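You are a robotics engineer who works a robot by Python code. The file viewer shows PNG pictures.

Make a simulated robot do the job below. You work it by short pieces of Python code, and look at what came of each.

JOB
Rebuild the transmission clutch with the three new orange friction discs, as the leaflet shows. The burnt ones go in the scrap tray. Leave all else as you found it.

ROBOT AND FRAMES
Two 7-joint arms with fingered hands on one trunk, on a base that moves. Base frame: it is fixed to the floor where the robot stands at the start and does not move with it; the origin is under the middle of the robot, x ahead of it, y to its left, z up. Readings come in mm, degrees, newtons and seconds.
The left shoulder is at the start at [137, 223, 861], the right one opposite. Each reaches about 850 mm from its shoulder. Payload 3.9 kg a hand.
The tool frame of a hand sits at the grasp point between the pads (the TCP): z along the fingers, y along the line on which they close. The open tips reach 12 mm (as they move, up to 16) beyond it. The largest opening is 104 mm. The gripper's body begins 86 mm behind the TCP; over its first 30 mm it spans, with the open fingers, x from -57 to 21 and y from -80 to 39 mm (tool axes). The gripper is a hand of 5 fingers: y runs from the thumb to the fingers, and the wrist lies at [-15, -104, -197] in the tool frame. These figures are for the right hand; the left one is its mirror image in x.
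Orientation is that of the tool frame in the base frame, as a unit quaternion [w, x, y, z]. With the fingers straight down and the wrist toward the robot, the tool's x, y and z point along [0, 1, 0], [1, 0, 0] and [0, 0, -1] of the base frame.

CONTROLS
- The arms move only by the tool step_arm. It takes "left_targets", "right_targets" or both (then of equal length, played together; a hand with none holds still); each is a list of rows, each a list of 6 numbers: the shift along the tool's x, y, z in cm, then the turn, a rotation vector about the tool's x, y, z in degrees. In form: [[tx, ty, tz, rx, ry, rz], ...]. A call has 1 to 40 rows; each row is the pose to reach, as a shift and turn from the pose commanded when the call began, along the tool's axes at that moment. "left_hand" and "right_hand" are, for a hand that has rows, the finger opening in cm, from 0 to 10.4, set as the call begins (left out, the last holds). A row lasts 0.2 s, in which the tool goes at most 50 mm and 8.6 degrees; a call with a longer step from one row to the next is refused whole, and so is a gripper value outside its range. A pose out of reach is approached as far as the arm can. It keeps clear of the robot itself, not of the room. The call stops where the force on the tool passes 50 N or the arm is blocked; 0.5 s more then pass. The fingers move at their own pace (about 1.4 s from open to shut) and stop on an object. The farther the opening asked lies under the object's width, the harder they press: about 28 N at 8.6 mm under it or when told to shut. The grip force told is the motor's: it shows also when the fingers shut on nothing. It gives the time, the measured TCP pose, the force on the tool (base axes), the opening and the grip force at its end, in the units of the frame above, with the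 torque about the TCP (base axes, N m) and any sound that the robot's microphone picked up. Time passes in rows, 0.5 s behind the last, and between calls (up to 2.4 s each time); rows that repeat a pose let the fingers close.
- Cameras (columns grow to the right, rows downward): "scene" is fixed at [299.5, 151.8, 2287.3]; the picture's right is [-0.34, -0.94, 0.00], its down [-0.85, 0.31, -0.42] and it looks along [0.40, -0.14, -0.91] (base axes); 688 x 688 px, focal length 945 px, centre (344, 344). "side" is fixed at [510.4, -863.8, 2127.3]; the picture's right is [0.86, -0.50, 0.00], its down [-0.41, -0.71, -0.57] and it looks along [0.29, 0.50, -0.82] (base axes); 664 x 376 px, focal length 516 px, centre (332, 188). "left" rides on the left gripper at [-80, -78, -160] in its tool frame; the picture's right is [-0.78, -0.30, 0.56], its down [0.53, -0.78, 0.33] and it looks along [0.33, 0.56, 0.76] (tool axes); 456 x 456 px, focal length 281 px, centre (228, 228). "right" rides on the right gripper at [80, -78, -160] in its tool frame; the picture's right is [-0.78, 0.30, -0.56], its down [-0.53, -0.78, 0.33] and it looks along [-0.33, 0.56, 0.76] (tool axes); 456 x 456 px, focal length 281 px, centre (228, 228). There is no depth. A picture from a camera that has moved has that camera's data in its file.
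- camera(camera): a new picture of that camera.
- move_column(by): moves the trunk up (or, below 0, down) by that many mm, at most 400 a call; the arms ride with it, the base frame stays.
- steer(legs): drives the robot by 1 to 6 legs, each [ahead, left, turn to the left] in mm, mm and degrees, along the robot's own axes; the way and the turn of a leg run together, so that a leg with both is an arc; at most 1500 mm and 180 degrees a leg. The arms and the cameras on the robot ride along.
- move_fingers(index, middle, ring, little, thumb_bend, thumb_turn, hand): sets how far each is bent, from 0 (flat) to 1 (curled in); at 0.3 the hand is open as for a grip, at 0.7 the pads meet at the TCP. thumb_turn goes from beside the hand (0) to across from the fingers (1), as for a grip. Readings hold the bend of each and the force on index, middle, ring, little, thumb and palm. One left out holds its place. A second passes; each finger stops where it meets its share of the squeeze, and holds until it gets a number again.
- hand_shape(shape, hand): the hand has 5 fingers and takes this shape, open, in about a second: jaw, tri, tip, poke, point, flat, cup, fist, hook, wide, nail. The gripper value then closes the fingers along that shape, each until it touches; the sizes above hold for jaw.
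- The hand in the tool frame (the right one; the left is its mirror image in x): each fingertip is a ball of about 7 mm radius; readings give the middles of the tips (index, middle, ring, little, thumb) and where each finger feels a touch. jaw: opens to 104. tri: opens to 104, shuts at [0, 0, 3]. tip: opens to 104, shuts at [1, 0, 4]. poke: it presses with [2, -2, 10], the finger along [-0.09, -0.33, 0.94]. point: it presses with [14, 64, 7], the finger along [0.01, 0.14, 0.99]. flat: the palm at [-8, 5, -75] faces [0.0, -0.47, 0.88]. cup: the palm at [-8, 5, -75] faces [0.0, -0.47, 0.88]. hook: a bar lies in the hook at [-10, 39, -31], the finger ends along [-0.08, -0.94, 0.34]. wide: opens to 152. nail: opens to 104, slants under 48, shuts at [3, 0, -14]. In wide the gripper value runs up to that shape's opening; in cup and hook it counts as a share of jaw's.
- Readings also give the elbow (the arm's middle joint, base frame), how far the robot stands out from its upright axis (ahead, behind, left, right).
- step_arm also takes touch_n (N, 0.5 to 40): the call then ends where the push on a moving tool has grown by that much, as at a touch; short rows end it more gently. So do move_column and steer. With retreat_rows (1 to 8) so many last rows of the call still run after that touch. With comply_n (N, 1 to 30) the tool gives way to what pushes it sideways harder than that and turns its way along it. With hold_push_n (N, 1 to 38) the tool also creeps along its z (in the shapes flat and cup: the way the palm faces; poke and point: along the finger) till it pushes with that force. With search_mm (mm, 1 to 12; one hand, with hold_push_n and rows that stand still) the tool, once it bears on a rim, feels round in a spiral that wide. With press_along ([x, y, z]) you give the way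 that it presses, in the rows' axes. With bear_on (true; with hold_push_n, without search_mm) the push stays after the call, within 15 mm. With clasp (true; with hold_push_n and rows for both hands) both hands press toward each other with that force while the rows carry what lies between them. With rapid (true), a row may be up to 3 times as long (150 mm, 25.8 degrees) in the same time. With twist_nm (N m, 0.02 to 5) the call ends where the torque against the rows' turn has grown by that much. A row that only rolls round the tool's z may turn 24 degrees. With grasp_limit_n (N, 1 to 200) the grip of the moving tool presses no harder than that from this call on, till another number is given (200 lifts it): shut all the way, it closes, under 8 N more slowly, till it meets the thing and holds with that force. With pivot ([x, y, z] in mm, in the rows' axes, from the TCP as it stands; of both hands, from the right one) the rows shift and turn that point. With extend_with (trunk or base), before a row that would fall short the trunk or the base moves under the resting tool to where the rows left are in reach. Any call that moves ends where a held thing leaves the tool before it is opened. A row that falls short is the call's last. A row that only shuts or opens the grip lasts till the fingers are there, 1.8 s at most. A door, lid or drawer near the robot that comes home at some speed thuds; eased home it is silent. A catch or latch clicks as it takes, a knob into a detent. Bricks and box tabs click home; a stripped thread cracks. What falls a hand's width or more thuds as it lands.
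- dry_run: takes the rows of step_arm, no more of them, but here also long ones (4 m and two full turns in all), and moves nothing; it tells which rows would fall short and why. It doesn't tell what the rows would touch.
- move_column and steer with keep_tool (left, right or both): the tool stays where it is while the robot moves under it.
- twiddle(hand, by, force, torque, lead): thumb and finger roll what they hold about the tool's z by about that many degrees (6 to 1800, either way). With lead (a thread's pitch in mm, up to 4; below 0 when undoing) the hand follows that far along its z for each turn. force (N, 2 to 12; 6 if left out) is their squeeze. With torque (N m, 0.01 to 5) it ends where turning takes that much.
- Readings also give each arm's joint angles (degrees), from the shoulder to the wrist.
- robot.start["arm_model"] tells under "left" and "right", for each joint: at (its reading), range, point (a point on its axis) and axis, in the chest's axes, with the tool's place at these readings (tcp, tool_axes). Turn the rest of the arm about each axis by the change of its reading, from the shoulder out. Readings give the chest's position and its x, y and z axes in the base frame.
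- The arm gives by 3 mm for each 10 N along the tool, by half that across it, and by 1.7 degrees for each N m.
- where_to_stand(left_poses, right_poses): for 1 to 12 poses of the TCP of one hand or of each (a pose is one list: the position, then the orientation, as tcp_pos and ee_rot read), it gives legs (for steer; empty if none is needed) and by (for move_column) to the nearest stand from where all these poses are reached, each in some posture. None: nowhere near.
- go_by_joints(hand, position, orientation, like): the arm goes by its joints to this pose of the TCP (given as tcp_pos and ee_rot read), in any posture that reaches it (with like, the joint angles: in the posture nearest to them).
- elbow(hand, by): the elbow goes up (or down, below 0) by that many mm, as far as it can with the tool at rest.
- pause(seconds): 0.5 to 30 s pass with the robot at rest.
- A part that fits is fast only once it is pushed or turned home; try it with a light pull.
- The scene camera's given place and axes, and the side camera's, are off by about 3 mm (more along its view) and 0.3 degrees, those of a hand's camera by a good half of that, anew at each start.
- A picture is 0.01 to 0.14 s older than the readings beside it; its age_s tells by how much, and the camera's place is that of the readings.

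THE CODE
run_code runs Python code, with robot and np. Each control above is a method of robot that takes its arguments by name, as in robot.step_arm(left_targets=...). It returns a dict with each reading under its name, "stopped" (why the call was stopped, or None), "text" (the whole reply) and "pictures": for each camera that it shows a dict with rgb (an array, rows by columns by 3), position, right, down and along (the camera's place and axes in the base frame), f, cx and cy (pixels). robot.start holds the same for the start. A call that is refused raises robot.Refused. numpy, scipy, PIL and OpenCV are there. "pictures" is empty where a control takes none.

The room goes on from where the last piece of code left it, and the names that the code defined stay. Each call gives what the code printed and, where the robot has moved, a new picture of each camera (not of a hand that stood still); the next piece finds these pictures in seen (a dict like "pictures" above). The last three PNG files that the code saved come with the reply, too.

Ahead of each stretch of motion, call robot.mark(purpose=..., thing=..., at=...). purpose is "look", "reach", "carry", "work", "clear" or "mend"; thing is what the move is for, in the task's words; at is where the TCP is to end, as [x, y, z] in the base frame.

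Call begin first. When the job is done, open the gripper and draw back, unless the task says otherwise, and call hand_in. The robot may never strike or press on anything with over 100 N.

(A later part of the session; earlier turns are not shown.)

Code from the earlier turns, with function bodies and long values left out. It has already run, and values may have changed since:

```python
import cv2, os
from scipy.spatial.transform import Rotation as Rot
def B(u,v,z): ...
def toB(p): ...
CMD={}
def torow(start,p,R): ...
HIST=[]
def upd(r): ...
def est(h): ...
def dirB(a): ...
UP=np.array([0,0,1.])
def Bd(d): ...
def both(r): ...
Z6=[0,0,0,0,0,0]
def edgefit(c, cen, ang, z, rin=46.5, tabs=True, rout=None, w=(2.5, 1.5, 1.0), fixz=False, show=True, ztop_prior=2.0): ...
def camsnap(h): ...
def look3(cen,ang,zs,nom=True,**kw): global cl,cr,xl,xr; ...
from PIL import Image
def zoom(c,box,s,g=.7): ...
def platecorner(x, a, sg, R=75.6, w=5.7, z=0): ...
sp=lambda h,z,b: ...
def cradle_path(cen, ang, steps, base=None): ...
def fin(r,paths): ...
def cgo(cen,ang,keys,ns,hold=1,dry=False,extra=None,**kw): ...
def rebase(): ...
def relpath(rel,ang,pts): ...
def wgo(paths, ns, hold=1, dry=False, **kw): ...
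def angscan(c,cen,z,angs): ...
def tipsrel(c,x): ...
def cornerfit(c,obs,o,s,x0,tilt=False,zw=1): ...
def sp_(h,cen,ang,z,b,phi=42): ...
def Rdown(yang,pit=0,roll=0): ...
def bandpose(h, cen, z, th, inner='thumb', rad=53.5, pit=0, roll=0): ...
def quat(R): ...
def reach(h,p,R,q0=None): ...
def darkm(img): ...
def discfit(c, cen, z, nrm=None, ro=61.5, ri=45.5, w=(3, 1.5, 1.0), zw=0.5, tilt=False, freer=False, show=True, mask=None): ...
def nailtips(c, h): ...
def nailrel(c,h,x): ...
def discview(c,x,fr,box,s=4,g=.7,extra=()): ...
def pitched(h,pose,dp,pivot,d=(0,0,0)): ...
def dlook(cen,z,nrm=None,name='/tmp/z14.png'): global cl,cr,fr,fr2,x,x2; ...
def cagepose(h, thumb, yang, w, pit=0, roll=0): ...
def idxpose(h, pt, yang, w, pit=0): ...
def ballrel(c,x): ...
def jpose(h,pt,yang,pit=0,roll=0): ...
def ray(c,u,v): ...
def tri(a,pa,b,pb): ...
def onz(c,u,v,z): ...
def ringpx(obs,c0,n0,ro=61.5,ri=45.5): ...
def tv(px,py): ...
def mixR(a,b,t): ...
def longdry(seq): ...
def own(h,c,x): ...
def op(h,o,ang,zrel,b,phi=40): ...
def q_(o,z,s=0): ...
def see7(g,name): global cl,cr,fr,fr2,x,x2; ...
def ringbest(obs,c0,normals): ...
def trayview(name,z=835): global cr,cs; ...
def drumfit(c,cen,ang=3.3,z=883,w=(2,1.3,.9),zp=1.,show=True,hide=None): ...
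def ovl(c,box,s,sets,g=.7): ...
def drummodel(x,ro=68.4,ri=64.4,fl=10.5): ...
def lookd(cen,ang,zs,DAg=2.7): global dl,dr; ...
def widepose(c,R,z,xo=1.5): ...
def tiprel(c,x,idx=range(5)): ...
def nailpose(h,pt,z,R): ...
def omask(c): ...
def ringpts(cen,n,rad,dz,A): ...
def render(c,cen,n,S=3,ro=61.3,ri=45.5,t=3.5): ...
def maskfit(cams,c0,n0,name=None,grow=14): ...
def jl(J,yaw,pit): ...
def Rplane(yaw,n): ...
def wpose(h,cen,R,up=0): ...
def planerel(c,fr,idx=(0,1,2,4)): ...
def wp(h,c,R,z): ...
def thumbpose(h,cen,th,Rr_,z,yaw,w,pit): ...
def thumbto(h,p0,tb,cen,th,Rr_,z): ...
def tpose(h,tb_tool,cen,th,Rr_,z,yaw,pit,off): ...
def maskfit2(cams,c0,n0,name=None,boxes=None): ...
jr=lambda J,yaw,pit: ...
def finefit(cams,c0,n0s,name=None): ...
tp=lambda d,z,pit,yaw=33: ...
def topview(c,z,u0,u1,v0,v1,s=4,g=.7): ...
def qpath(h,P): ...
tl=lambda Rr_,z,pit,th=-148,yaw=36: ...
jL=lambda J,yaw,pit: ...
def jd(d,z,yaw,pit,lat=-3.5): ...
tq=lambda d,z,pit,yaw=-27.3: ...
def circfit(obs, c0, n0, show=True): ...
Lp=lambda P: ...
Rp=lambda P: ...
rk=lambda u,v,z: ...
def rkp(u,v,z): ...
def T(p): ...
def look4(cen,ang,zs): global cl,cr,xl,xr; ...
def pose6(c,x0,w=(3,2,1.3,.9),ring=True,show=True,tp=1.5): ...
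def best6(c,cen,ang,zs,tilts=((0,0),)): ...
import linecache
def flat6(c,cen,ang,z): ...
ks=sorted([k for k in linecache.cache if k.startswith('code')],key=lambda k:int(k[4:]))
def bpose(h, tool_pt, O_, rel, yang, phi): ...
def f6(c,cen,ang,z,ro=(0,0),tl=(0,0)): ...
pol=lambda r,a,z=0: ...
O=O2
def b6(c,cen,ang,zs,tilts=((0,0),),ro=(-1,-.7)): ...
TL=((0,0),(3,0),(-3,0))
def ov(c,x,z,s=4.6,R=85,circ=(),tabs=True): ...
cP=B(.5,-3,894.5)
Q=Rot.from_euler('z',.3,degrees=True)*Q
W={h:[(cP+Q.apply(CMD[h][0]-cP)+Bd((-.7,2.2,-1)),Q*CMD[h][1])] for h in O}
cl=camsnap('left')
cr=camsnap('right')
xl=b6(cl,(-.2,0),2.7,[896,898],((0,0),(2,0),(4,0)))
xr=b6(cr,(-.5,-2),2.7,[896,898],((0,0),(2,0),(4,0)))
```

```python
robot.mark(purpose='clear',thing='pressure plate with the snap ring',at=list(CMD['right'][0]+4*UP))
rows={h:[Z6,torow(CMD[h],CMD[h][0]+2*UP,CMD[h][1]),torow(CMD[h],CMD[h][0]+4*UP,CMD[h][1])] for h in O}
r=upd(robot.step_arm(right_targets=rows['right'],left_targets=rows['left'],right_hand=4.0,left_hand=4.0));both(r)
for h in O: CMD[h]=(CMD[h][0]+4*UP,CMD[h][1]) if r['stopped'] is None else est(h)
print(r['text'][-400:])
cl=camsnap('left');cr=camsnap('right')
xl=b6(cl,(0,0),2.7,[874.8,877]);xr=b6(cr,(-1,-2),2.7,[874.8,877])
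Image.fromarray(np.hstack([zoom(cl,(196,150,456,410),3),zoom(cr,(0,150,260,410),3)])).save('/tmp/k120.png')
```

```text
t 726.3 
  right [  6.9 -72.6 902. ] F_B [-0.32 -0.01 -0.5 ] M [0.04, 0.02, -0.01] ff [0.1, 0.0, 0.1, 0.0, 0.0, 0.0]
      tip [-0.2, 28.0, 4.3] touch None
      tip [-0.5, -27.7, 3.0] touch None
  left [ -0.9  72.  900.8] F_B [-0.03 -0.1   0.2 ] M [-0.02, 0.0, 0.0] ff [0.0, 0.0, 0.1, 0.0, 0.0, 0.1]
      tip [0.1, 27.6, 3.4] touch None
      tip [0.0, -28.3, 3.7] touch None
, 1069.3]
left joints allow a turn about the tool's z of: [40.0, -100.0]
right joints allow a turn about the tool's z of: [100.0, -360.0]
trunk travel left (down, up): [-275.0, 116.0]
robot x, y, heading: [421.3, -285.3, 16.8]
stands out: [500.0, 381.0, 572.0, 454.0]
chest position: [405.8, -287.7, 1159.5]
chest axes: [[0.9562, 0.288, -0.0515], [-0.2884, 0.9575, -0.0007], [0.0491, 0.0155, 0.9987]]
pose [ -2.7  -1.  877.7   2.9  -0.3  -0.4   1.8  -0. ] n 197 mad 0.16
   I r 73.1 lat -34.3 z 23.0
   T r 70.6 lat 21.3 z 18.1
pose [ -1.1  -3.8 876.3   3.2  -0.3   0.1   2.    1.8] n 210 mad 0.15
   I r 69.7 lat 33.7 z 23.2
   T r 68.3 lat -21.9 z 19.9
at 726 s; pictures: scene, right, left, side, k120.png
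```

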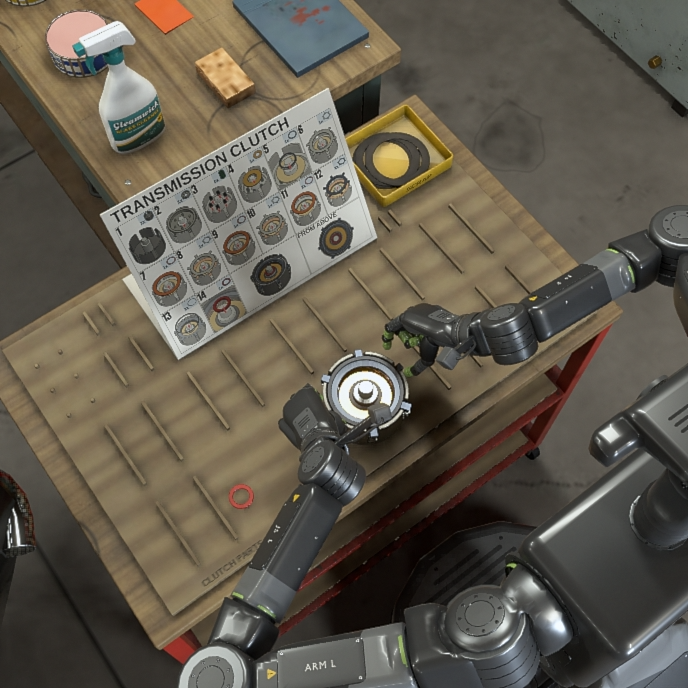

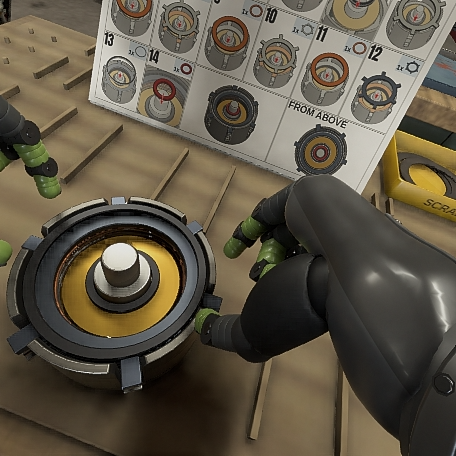

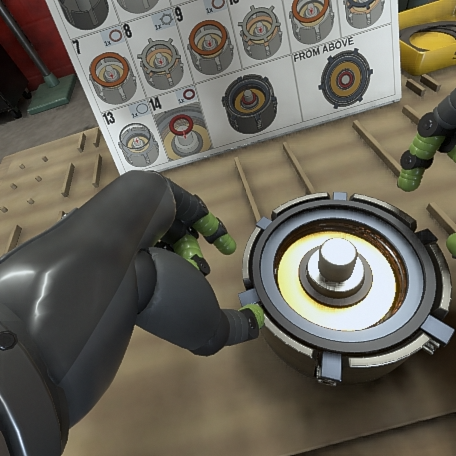

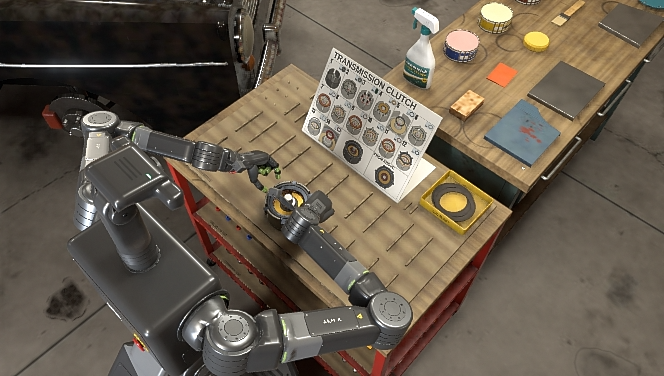

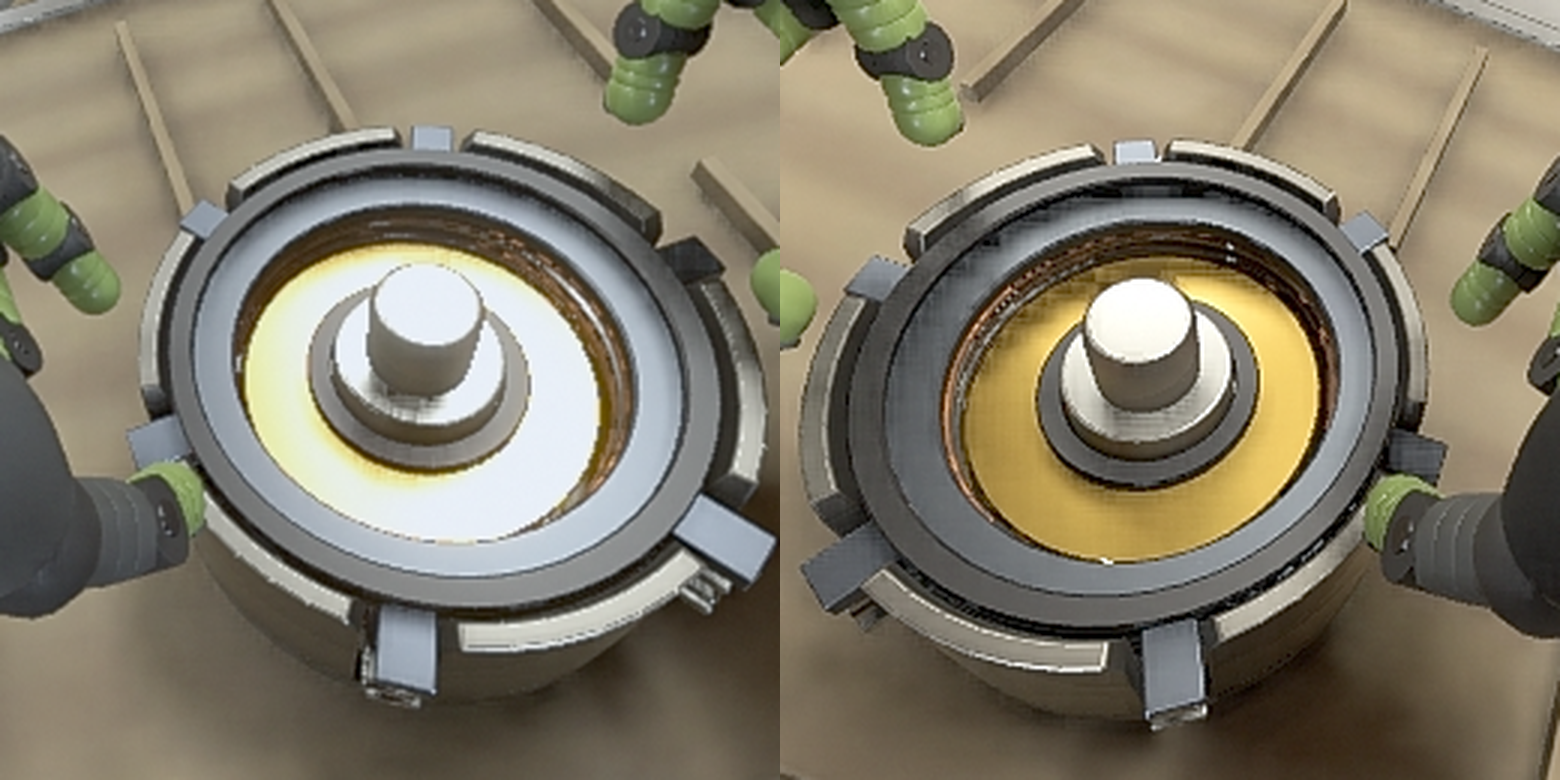

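```python
print([l for l in r['text'].split('\n') if 'sound' in l or 'heard' in l or 'thud' in l or 'click' in l])
dl=drumfit(cl,(-1,0),2.7,883,zp=10);dr=drumfit(cr,(-1,-2.5),2.7,883,zp=10)
print('plate minus drum L',(xl[:4]-dl).round(1),'R',(xr[:4]-dr).round(1))
for c,x,d in((cl,xl,dl),(cr,xr,dr)):
    edgefit(c,x[:2],x[3],x[2],ztop_prior=10)
    discfit(c,x[:2]+[1.9,.9],x[2]+3,ro=61.5,ri=55.5,w=(2,1.3,.7),zw=.05,tilt=True)
hits=[k for k in ks if 'snap ring' in ''.join(linecache.cache[k][2]) and int(k[4:])<90]
print(hits)
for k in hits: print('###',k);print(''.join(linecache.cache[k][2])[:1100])
```

```text
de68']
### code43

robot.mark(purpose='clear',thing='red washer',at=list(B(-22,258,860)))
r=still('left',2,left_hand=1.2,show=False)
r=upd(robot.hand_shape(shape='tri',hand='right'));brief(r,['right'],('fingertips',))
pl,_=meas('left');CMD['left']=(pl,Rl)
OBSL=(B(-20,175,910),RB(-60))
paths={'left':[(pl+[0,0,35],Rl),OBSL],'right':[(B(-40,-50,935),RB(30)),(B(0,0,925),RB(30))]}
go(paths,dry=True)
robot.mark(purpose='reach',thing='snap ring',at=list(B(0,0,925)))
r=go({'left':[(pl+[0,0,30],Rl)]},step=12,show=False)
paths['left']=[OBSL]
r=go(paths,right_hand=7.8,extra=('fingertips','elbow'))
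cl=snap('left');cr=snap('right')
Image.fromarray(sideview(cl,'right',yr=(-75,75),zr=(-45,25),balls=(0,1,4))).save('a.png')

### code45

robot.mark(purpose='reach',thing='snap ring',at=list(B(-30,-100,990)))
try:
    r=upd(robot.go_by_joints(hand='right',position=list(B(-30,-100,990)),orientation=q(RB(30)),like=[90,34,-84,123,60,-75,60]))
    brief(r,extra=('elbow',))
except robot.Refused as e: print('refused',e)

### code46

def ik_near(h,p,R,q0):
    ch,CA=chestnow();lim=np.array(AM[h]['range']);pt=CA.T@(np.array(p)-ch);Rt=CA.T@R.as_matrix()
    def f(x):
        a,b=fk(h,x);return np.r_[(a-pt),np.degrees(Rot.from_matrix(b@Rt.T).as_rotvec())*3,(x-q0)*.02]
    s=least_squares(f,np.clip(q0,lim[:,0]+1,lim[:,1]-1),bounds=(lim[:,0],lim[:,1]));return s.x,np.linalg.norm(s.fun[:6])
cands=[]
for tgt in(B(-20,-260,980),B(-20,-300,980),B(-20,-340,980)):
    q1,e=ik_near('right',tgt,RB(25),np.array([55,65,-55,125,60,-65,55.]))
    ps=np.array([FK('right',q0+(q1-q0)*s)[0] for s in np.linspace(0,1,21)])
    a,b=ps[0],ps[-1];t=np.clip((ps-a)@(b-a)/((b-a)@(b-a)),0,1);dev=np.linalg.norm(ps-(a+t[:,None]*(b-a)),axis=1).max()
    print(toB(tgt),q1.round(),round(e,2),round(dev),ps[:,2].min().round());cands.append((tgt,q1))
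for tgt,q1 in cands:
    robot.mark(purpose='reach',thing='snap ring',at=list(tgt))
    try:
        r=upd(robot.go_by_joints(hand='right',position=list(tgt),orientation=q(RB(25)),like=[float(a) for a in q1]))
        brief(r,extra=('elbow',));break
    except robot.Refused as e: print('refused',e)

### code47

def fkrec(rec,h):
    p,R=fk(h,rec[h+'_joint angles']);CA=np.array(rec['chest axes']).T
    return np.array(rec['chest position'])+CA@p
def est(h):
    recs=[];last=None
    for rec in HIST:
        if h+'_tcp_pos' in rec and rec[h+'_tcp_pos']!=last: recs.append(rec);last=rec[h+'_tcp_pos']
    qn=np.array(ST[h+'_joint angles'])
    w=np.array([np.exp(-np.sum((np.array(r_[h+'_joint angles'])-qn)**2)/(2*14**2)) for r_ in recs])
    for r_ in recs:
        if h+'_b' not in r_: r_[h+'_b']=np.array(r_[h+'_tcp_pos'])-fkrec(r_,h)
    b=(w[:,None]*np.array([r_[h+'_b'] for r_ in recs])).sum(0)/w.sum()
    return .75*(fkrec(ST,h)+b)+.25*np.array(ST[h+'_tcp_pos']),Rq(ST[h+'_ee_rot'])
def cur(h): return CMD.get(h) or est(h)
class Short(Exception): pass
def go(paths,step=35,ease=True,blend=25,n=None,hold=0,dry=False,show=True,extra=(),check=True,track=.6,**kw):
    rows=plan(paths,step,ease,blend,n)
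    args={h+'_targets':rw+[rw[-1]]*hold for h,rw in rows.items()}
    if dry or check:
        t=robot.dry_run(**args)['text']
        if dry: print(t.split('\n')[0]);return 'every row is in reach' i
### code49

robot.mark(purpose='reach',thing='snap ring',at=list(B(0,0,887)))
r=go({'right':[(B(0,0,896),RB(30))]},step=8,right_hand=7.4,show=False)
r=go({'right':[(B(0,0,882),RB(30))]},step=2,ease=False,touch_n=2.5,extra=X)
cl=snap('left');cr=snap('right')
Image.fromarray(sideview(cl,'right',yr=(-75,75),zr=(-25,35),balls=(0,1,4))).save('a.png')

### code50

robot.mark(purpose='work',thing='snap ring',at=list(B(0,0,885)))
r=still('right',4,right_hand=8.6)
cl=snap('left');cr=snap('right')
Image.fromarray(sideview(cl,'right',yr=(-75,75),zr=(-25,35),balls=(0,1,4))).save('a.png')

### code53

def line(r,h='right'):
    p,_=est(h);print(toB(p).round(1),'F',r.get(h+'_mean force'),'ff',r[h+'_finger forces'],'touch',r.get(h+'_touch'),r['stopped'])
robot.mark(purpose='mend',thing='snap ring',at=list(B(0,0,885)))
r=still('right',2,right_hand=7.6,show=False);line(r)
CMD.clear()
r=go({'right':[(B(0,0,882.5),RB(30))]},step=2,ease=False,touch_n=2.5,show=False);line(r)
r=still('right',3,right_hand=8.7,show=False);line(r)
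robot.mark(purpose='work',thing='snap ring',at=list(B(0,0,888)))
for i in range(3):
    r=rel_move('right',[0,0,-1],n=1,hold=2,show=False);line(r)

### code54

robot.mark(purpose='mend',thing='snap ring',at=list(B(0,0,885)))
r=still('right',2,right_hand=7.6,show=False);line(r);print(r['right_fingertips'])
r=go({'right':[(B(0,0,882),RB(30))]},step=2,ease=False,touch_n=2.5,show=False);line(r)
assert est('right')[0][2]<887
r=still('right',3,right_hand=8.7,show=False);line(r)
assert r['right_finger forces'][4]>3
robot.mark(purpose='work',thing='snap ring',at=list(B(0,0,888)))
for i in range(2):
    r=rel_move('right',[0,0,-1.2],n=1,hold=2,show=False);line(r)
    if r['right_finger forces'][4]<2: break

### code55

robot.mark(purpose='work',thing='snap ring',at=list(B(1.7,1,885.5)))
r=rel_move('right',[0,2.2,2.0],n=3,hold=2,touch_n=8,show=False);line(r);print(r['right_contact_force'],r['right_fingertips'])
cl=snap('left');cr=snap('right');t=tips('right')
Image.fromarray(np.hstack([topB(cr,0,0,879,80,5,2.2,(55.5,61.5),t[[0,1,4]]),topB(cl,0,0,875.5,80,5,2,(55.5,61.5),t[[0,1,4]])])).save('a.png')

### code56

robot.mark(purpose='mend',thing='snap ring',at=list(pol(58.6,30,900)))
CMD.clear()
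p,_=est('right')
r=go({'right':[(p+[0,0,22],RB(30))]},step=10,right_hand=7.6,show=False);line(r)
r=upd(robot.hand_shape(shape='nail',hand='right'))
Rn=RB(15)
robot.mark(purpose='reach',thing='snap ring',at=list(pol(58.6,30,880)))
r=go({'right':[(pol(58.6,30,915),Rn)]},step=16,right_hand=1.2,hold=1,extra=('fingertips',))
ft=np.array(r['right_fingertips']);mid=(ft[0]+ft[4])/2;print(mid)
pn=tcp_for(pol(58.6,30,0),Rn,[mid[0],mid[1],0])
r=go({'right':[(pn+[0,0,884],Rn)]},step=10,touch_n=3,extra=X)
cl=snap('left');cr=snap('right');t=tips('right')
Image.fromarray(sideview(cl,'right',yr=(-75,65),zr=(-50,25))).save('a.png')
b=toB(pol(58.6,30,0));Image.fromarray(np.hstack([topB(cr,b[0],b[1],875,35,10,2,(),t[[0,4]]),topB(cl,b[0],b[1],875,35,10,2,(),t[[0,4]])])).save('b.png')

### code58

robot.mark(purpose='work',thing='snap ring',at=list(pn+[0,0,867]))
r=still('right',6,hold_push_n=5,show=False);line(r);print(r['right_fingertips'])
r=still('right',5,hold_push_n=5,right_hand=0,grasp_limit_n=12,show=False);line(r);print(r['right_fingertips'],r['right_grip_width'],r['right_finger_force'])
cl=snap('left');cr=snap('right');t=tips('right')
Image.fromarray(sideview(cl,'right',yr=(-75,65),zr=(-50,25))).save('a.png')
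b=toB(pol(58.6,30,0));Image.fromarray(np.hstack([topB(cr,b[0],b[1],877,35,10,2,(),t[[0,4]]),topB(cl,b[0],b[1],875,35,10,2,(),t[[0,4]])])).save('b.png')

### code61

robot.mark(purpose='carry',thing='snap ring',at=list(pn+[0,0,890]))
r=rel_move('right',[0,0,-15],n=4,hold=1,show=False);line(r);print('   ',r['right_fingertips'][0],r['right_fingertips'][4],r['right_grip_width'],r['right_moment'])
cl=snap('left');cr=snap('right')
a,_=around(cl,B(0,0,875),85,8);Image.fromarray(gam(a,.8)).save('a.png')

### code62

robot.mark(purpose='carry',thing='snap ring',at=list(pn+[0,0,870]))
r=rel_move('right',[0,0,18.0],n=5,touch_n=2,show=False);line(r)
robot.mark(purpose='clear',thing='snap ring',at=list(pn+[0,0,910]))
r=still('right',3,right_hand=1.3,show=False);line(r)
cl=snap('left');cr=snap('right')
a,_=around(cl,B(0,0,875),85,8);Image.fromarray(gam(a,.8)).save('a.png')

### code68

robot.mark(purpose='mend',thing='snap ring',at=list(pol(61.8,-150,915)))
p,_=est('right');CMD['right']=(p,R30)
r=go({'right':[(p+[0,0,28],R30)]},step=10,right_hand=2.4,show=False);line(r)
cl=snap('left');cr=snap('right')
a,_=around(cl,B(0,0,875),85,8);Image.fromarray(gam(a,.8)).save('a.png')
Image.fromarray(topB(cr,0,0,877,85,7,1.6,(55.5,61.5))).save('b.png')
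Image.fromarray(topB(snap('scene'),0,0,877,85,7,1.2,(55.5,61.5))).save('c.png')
at 726 s; pictures: none, as the robot has not moved
```

```python
dl=drumfit(cl,(-1,0),2.7,883,zp=10);dr=drumfit(cr,(-1,-2.5),2.7,883,zp=10)
print('plate minus drum L',(xl[:4]-dl).round(1),'R',(xr[:4]-dr).round(1))
for c,x,d in((cl,xl,dl),(cr,xr,dr)):
    edgefit(c,x[:2],x[3],x[2],ztop_prior=10)
    discfit(c,x[:2]+[1.9,.9],x[2]+3,ro=61.5,ri=55.5,w=(2,1.3,.7),zw=.05,tilt=True)
print(set(k for r_ in HIST for k in r_ if 'sound' in k or 'hear' in k))
for r_ in HIST:
    sn=[r_[k] for k in r_ if 'sound' in k and r_[k]]
    if sn: print(r_['clock'],sn)
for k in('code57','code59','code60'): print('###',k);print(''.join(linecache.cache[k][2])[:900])
for r_ in HIST:
    if 99<r_['clock']<112 and 'right_tcp_pos' in r_: print(r_['clock'],toB(r_['right_tcp_pos']).round(1),r_['right_contact_force'],r_.get('right_mean force'),r_['right_fingertips'][0],r_['right_fingertips'][4],r_['right_finger forces'][0],r_['right_finger forces'][4])
```

```text
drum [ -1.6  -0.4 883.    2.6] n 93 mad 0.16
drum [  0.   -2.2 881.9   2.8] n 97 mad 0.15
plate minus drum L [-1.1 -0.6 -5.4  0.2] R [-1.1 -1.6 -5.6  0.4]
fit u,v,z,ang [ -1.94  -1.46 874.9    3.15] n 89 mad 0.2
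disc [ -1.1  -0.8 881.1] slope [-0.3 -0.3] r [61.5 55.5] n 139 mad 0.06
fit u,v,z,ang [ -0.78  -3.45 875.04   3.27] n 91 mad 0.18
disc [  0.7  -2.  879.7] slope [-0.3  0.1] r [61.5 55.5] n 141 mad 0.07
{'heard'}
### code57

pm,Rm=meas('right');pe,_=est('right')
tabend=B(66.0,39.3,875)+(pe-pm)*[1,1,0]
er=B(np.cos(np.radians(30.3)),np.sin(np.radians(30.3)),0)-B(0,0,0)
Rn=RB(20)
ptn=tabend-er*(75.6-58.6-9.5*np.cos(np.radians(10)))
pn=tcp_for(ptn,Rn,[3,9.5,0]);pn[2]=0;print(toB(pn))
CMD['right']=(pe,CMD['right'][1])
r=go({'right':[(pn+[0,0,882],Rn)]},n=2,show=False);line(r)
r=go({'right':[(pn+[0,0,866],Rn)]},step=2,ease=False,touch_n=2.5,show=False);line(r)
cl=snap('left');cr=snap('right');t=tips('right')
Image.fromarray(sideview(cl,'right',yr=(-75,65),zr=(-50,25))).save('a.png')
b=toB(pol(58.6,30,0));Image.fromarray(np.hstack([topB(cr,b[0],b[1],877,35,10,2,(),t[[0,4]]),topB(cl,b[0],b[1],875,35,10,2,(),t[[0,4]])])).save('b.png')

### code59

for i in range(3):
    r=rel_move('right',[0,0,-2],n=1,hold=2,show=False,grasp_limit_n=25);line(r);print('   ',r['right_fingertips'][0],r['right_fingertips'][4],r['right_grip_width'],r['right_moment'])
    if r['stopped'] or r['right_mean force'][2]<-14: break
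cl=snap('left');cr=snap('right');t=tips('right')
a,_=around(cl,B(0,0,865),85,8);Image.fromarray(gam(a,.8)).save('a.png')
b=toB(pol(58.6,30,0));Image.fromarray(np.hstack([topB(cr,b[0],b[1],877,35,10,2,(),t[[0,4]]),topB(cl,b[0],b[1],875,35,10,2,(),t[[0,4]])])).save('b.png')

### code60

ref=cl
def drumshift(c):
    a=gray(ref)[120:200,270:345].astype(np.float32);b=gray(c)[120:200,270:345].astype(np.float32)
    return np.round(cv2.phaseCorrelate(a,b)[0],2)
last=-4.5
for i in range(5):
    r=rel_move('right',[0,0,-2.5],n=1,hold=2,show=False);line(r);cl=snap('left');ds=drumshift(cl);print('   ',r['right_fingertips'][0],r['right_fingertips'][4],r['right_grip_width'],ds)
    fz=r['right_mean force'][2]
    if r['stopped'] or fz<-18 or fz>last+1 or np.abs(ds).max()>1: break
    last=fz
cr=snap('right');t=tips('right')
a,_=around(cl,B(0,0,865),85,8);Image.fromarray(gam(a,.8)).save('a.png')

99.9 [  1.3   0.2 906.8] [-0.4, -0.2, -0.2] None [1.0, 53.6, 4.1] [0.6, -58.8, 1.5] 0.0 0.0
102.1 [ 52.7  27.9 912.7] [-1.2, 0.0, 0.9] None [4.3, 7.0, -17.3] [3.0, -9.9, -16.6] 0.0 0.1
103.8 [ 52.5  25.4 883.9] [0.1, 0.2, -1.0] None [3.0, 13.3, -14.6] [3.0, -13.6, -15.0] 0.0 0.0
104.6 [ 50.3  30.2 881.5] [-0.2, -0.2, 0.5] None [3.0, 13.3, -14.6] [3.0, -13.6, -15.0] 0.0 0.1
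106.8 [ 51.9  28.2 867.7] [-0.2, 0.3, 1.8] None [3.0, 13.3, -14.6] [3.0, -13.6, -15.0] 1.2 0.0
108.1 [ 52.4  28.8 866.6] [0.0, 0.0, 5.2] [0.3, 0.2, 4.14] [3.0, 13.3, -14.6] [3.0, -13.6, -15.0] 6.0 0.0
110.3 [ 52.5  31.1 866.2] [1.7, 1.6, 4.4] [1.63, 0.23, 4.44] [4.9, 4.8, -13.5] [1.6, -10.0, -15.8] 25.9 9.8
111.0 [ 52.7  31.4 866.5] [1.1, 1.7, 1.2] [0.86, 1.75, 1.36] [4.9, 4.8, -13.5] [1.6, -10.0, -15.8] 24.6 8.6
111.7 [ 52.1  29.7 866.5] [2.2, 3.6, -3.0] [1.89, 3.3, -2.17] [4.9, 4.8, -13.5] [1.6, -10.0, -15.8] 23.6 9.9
at 726 s; pictures: none, as the robot has not moved
```

```python
for r_ in HIST:
    if r_.get('heard'): print(r_['clock'],r_['heard'])
for r_ in HIST:
    if (72<r_['clock']<97 or 111.7<r_['clock']<118) and 'right_tcp_pos' in r_: print(r_['clock'],r_.get('right_shape'),toB(r_['right_tcp_pos']).round(1),r_.get('right_mean force') or r_['right_contact_force'],r_['right_fingertips'][0],r_['right_fingertips'][4],r_['right_finger forces'][:2],r_['right_finger forces'][4],(r_.get('right_touch') or [None]*5)[0],(r_.get('right_touch') or [None]*5)[4])
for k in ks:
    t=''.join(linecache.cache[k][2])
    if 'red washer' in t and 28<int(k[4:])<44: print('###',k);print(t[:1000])
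```

```text
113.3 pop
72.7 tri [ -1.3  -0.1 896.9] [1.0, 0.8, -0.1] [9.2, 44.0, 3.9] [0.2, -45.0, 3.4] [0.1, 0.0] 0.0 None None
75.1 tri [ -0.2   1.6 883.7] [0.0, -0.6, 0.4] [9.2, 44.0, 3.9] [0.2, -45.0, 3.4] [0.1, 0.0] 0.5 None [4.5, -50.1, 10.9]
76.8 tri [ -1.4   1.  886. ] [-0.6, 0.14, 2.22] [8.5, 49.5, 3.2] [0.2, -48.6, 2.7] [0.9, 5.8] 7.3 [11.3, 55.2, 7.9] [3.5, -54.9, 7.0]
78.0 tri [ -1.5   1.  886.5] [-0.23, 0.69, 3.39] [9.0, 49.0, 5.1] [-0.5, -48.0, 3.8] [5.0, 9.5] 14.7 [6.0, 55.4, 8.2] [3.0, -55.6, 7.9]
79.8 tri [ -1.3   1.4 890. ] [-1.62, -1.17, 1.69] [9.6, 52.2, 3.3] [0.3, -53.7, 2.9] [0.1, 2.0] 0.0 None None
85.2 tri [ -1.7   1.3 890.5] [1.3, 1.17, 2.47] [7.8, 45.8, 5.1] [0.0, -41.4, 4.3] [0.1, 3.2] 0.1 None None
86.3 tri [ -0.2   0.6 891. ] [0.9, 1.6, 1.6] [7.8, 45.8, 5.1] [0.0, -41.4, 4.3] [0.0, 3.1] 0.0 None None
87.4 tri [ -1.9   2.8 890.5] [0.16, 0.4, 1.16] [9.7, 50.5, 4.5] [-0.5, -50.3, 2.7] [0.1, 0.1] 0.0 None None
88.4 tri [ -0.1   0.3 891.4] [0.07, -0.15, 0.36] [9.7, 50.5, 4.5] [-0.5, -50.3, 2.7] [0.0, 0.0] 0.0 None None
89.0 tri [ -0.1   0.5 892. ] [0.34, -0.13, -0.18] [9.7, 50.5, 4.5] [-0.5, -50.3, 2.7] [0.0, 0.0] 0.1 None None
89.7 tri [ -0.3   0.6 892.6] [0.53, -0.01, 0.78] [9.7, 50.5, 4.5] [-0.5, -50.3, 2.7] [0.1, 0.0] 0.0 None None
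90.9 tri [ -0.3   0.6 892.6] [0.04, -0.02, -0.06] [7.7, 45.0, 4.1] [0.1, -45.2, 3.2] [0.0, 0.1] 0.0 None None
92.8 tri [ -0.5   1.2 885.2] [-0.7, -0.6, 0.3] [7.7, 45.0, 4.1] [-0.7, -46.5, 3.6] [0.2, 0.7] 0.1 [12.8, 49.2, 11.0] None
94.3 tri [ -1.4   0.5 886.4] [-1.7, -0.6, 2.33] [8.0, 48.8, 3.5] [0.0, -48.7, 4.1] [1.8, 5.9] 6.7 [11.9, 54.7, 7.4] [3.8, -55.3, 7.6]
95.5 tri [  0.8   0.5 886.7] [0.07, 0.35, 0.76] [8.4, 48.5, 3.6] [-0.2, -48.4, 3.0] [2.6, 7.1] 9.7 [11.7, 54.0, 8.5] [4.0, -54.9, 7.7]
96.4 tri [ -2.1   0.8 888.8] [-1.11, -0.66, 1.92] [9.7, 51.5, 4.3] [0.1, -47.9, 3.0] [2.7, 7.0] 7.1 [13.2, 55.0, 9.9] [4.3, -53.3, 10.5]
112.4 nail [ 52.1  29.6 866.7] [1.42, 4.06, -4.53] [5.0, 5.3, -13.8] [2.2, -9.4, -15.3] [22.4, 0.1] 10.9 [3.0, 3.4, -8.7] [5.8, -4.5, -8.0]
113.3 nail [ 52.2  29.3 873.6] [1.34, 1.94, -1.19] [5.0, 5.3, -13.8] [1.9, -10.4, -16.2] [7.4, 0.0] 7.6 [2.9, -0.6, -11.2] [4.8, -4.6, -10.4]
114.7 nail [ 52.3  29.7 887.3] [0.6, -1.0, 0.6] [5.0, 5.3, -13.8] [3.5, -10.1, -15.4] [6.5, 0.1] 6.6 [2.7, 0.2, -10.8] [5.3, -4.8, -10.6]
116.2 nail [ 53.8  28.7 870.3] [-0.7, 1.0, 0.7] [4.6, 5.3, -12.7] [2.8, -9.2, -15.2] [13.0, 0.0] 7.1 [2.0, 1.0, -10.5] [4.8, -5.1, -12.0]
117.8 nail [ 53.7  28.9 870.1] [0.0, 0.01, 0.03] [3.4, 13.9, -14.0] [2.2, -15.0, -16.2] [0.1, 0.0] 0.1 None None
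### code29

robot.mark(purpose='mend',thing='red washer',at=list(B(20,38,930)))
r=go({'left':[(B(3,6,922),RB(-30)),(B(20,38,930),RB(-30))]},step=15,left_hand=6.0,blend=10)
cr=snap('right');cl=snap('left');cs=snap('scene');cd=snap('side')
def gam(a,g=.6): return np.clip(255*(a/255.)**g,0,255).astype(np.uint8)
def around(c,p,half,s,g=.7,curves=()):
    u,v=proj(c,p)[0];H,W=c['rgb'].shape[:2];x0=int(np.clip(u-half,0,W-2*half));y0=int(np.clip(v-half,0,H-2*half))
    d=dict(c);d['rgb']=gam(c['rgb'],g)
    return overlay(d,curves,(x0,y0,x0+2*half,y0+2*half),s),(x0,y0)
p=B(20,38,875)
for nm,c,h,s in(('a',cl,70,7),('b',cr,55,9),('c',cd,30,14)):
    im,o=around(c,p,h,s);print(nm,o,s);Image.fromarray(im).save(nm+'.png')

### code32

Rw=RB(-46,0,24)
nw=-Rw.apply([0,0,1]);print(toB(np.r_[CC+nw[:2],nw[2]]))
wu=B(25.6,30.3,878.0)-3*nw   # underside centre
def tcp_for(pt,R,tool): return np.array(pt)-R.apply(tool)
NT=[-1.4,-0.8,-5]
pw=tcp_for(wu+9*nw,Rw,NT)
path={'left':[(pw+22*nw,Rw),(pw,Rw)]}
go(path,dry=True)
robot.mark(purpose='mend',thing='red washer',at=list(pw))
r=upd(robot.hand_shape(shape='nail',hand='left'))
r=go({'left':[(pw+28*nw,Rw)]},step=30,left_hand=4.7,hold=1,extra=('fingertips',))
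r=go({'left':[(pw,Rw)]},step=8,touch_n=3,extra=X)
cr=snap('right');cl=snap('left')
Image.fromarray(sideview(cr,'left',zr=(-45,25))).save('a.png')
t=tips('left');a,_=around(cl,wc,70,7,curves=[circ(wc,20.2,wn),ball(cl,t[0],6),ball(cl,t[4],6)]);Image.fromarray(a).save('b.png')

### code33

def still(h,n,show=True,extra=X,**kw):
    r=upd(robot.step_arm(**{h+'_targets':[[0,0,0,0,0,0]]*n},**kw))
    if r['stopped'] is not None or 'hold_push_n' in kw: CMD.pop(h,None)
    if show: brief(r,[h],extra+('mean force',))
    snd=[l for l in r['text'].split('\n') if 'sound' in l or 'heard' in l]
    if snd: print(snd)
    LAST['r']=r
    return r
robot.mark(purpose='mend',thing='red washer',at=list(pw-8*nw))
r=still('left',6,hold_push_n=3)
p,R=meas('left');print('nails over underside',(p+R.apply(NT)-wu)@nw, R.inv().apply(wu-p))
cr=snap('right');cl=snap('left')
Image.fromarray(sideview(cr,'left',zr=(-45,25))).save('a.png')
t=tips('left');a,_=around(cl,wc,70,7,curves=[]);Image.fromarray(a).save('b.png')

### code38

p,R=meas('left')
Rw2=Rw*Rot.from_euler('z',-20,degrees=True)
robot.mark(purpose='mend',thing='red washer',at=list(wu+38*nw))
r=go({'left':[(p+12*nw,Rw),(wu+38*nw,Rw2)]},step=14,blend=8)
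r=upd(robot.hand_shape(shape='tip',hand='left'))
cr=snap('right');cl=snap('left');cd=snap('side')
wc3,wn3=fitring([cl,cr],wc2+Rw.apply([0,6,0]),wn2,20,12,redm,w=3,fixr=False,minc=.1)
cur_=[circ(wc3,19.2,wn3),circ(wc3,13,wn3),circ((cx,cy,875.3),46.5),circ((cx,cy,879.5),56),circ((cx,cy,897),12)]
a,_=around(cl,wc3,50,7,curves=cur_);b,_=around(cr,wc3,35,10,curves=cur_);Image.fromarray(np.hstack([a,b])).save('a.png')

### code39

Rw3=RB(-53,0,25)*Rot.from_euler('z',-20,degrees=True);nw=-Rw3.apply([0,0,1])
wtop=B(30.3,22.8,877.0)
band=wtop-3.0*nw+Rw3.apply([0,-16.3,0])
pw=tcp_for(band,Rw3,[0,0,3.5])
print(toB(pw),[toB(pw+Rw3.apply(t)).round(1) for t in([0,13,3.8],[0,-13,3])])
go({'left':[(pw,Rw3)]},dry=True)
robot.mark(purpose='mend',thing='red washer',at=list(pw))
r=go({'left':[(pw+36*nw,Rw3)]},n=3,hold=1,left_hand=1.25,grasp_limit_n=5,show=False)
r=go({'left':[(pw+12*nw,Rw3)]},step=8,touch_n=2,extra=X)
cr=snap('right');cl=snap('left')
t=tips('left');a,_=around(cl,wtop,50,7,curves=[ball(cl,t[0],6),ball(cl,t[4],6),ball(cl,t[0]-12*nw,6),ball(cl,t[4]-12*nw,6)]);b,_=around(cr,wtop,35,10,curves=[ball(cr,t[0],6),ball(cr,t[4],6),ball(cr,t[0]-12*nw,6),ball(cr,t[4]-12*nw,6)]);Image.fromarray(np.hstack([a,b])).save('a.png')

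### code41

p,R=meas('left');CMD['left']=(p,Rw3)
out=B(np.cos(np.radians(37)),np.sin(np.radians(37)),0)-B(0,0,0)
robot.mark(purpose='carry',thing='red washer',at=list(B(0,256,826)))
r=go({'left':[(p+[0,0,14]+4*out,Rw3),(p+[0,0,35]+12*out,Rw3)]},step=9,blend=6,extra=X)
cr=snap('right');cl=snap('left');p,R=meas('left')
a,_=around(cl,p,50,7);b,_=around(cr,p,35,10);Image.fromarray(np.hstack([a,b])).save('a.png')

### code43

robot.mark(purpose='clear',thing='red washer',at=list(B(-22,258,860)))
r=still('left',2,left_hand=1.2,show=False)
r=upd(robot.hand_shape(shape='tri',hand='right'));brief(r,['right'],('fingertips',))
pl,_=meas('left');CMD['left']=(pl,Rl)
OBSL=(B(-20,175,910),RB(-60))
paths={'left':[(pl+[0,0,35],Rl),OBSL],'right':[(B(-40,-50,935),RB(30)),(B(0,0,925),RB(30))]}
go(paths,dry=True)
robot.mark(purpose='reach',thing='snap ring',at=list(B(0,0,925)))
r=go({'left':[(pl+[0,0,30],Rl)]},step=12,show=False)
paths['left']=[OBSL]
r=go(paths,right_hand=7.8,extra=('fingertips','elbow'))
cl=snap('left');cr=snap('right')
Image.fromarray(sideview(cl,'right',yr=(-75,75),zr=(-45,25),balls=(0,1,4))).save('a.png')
at 726 s; pictures: none, as the robot has not moved
```

```python
OR={'left':own('left',cl,[-1.2,-.7,881.1,2.7]),'right':own('right',cr,[.5,-2.05,879.7,2.7])};print(OR)
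TIPS={h:(np.array([0,28.,3.5]),np.array([0,-28.,3.5])) for h in O}
def rp(h,z,b=48.4,phi=20): return bpose(h,np.array([0,0,3.5]),OR[h],pol(b,(90 if h=='left' else 270)+2.7,z),2.7,phi)
robot.mark(purpose='reach',thing='snap ring',at=list(rp('right',11)[0]))
r=wgo({h:[rp(h,18,53,21.5),rp(h,12)] for h in O},[2,2],hold=0,grasp_limit_n=200)
cl=camsnap('left');cr=camsnap('right')
for c,g in((cl,(-1.1,-.8)),(cr,(.5,-2))):
    x,fr=discfit(c,g,880.5,ro=61.5,ri=55.5,w=(2,1.3,.7),zw=.05,tilt=True)
    for i in(0,4):
        d=toB(c['tips'][i])-x[:3];print('   rho %.1f z %.1f'%(np.hypot(d[0],d[1]),d[2]))
Image.fromarray(np.hstack([zoom(cl,(176,130,456,410),3),zoom(cr,(0,130,280,410),3)])).save('/tmp/k121.png')
```

```text
{'left': array([ -1.73146503,  -1.41020306, 880.63095106,   2.7       ]), 'right': array([ -0.80280001,  -1.01074682, 877.80791018,   2.7       ])}
t727.5 
  r z893.2 F[ 0.2 -0.5 -0.3] | I 0.1 [-0.2, 28.0, 4.3] None | T 0.0 [-0.5, -27.7, 3.0] None
  l z896.2 F[ 0.   0.1 -0.9] | I 0.0 [0.1, 27.6, 3.4] None | T 0.0 [0.0, -28.3, 3.7] None
right [1.3 0.7 0.7] 41.0 0.0 [0.1, 0.0, 0.0, 0.1, 0.0, 0.1] [77.4, 27.9, -89.1, 115.5, 37.3, -71.4, 98.4]
left [-0.4 -0.3 -0.5] 39.6 0.2 [0.0, 0.0, 0.0, 0.0, 0.0, 0.0] [64.4, 54.7, -74.3, 126.6, 40.5, -65.8, 84.1]
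disc [ -0.5  -0.2 880.6] slope [-0.  -0.2] r [61.5 55.5] n 138 mad 0.1
   rho 55.3 z 12.1
   rho 56.2 z 11.9
disc [ -0.2  -1.5 880.4] slope [-0.1  0.1] r [61.5 55.5] n 148 mad 0.07
   rho 55.4 z 10.3
   rho 54.7 z 11.4
at 728 s; pictures: scene, right, left, side, k121.png
```

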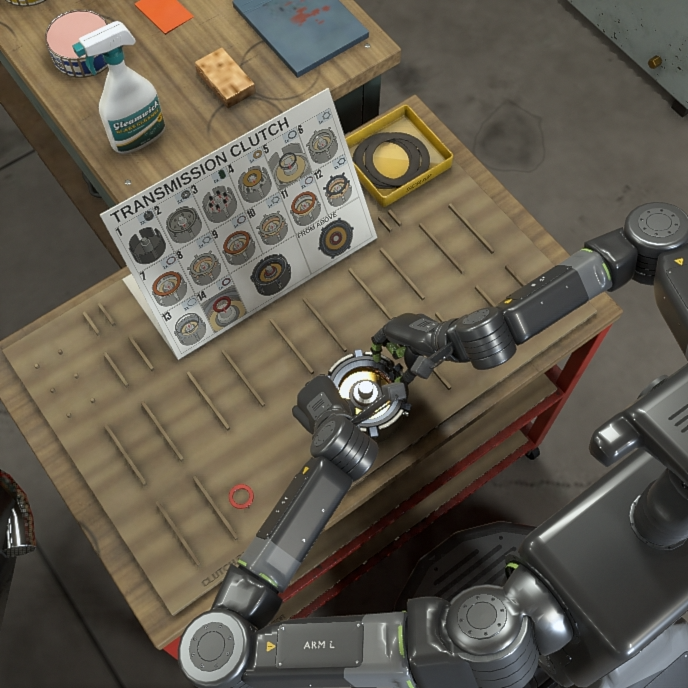

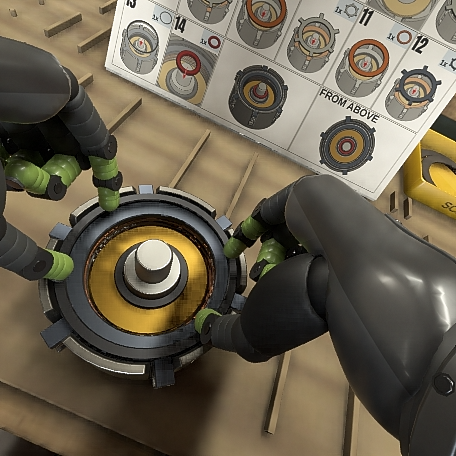

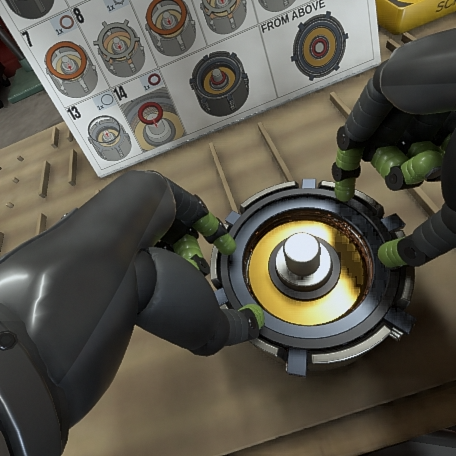

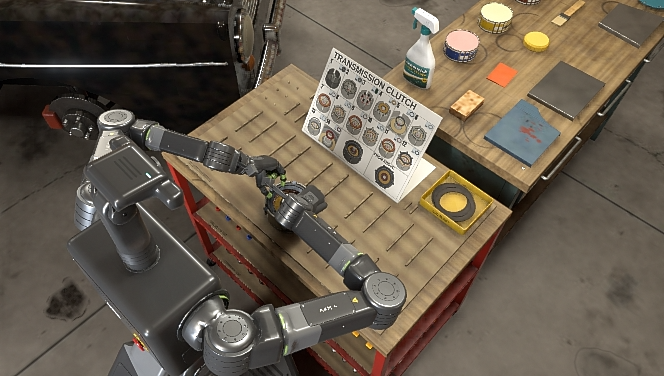

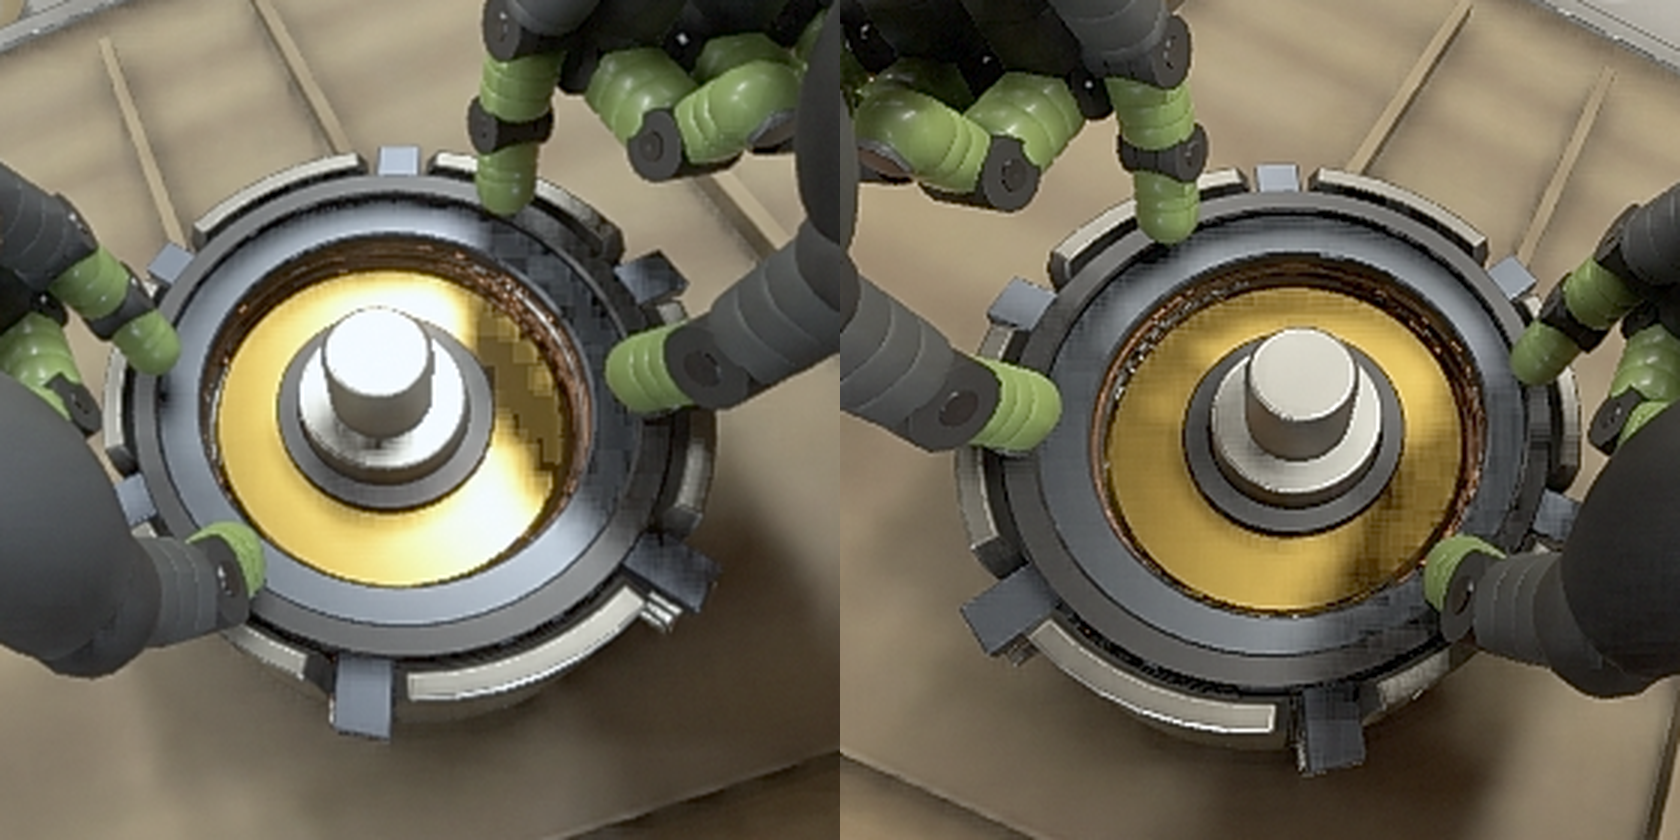

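```python
OR['right'][2]+=.9;OR['right'][1]-=.6
robot.mark(purpose='work',thing='snap ring',at=list(rp('right',6)[0]))
r=wgo({h:[rp(h,8.5),rp(h,1.5)] for h in O},[2,6],hold=1,touch_n=14)
print(r.get('heard'));both(r)
cl=camsnap('left');cr=camsnap('right')
for c,g in((cl,(-.8,-.5)),(cr,(0,-1.7))):
    d=drumfit(c,g,2.7,883,zp=10)
    x,fr=discfit(c,g,879,ro=61.5,ri=55.5,w=(2,1.3,.7),zw=.05,tilt=True);print('   ring top minus rim %.1f'%(x[2]-d[2]))
    for i in(0,4):
        d=toB(c['tips'][i])-x[:3];print('   rho %.1f z %.1f'%(np.hypot(d[0],d[1]),d[2]))
Image.fromarray(np.hstack([zoom(cl,(176,130,456,410),3),zoom(cr,(0,130,280,410),3)])).save('/tmp/k122.png')
```

```text
t729.9 
  r z890.7 F[0.  0.1 9.2] | I 6.5 [0.0, 26.1, 4.2] [-4.9, 27.9, 11.3] | T 3.7 [0.9, -27.6, 3.7] [-5.1, -29.8, 11.1]
  l z890.4 F[-0.6  2.2 12.1] | I 0.1 [0.1, 27.6, 3.4] None | T 12.4 [-0.8, -28.2, 1.5] [5.4, -29.8, 10.5]
right [-0.8  0.6  7.7] 40.0 0.1 [6.5, 0.1, 0.0, 0.1, 3.7, 0.0] [76.7, 28.2, -89.2, 115.4, 36.5, -70.8, 98.4]
left [-1.8  0.   5.7] 42.0 0.0 [0.1, 0.1, 0.0, 0.0, 12.4, 0.1] [63.7, 54.6, -74.4, 126.0, 40.1, -65.1, 83.9]
['heard: snap']
snap
t 729.9 
  right [ -0.1 -49.9 890.7] F_B [0.03 0.1  9.2 ] M [0.04, -0.05, -0.05] ff [6.5, 0.1, 0.0, 0.1, 3.7, 0.0]
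      tip [0.0, 26.1, 4.2] touch [-4.9, 27.9, 11.3]
      tip [0.9, -27.6, 3.7] touch [-5.1, -29.8, 11.1]
  left [ -6.   48.6 890.4] F_B [-0.61  2.16 12.1 ] M [-0.1, 0.36, -0.09] ff [0.1, 0.1, 0.0, 0.0, 12.4, 0.1]
      tip [0.1, 27.6, 3.4] touch None
      tip [-0.8, -28.2, 1.5] touch [5.4, -29.8, 10.5]
['heard: snap']
drum [ -1.9  -1.  882.6   2.7] n 92 mad 0.18
disc [ -1.4  -1.2 879.2] slope [-0.4 -0.2] r [61.5 55.5] n 144 mad 0.09
   ring top minus rim -3.4
   rho 54.8 z 8.7
   rho 56.6 z 11.0
drum [ -1.4  -2.9 882.9   2.7] n 93 mad 0.17
disc [ -0.8  -2.7 878.9] slope [-0.7 -0. ] r [61.5 55.5] n 154 mad 0.07
   ring top minus rim -4.0
   rho 54.6 z 9.1
   rho 55.1 z 9.5
at 730 s; pictures: scene, right, left, side, k122.png
```

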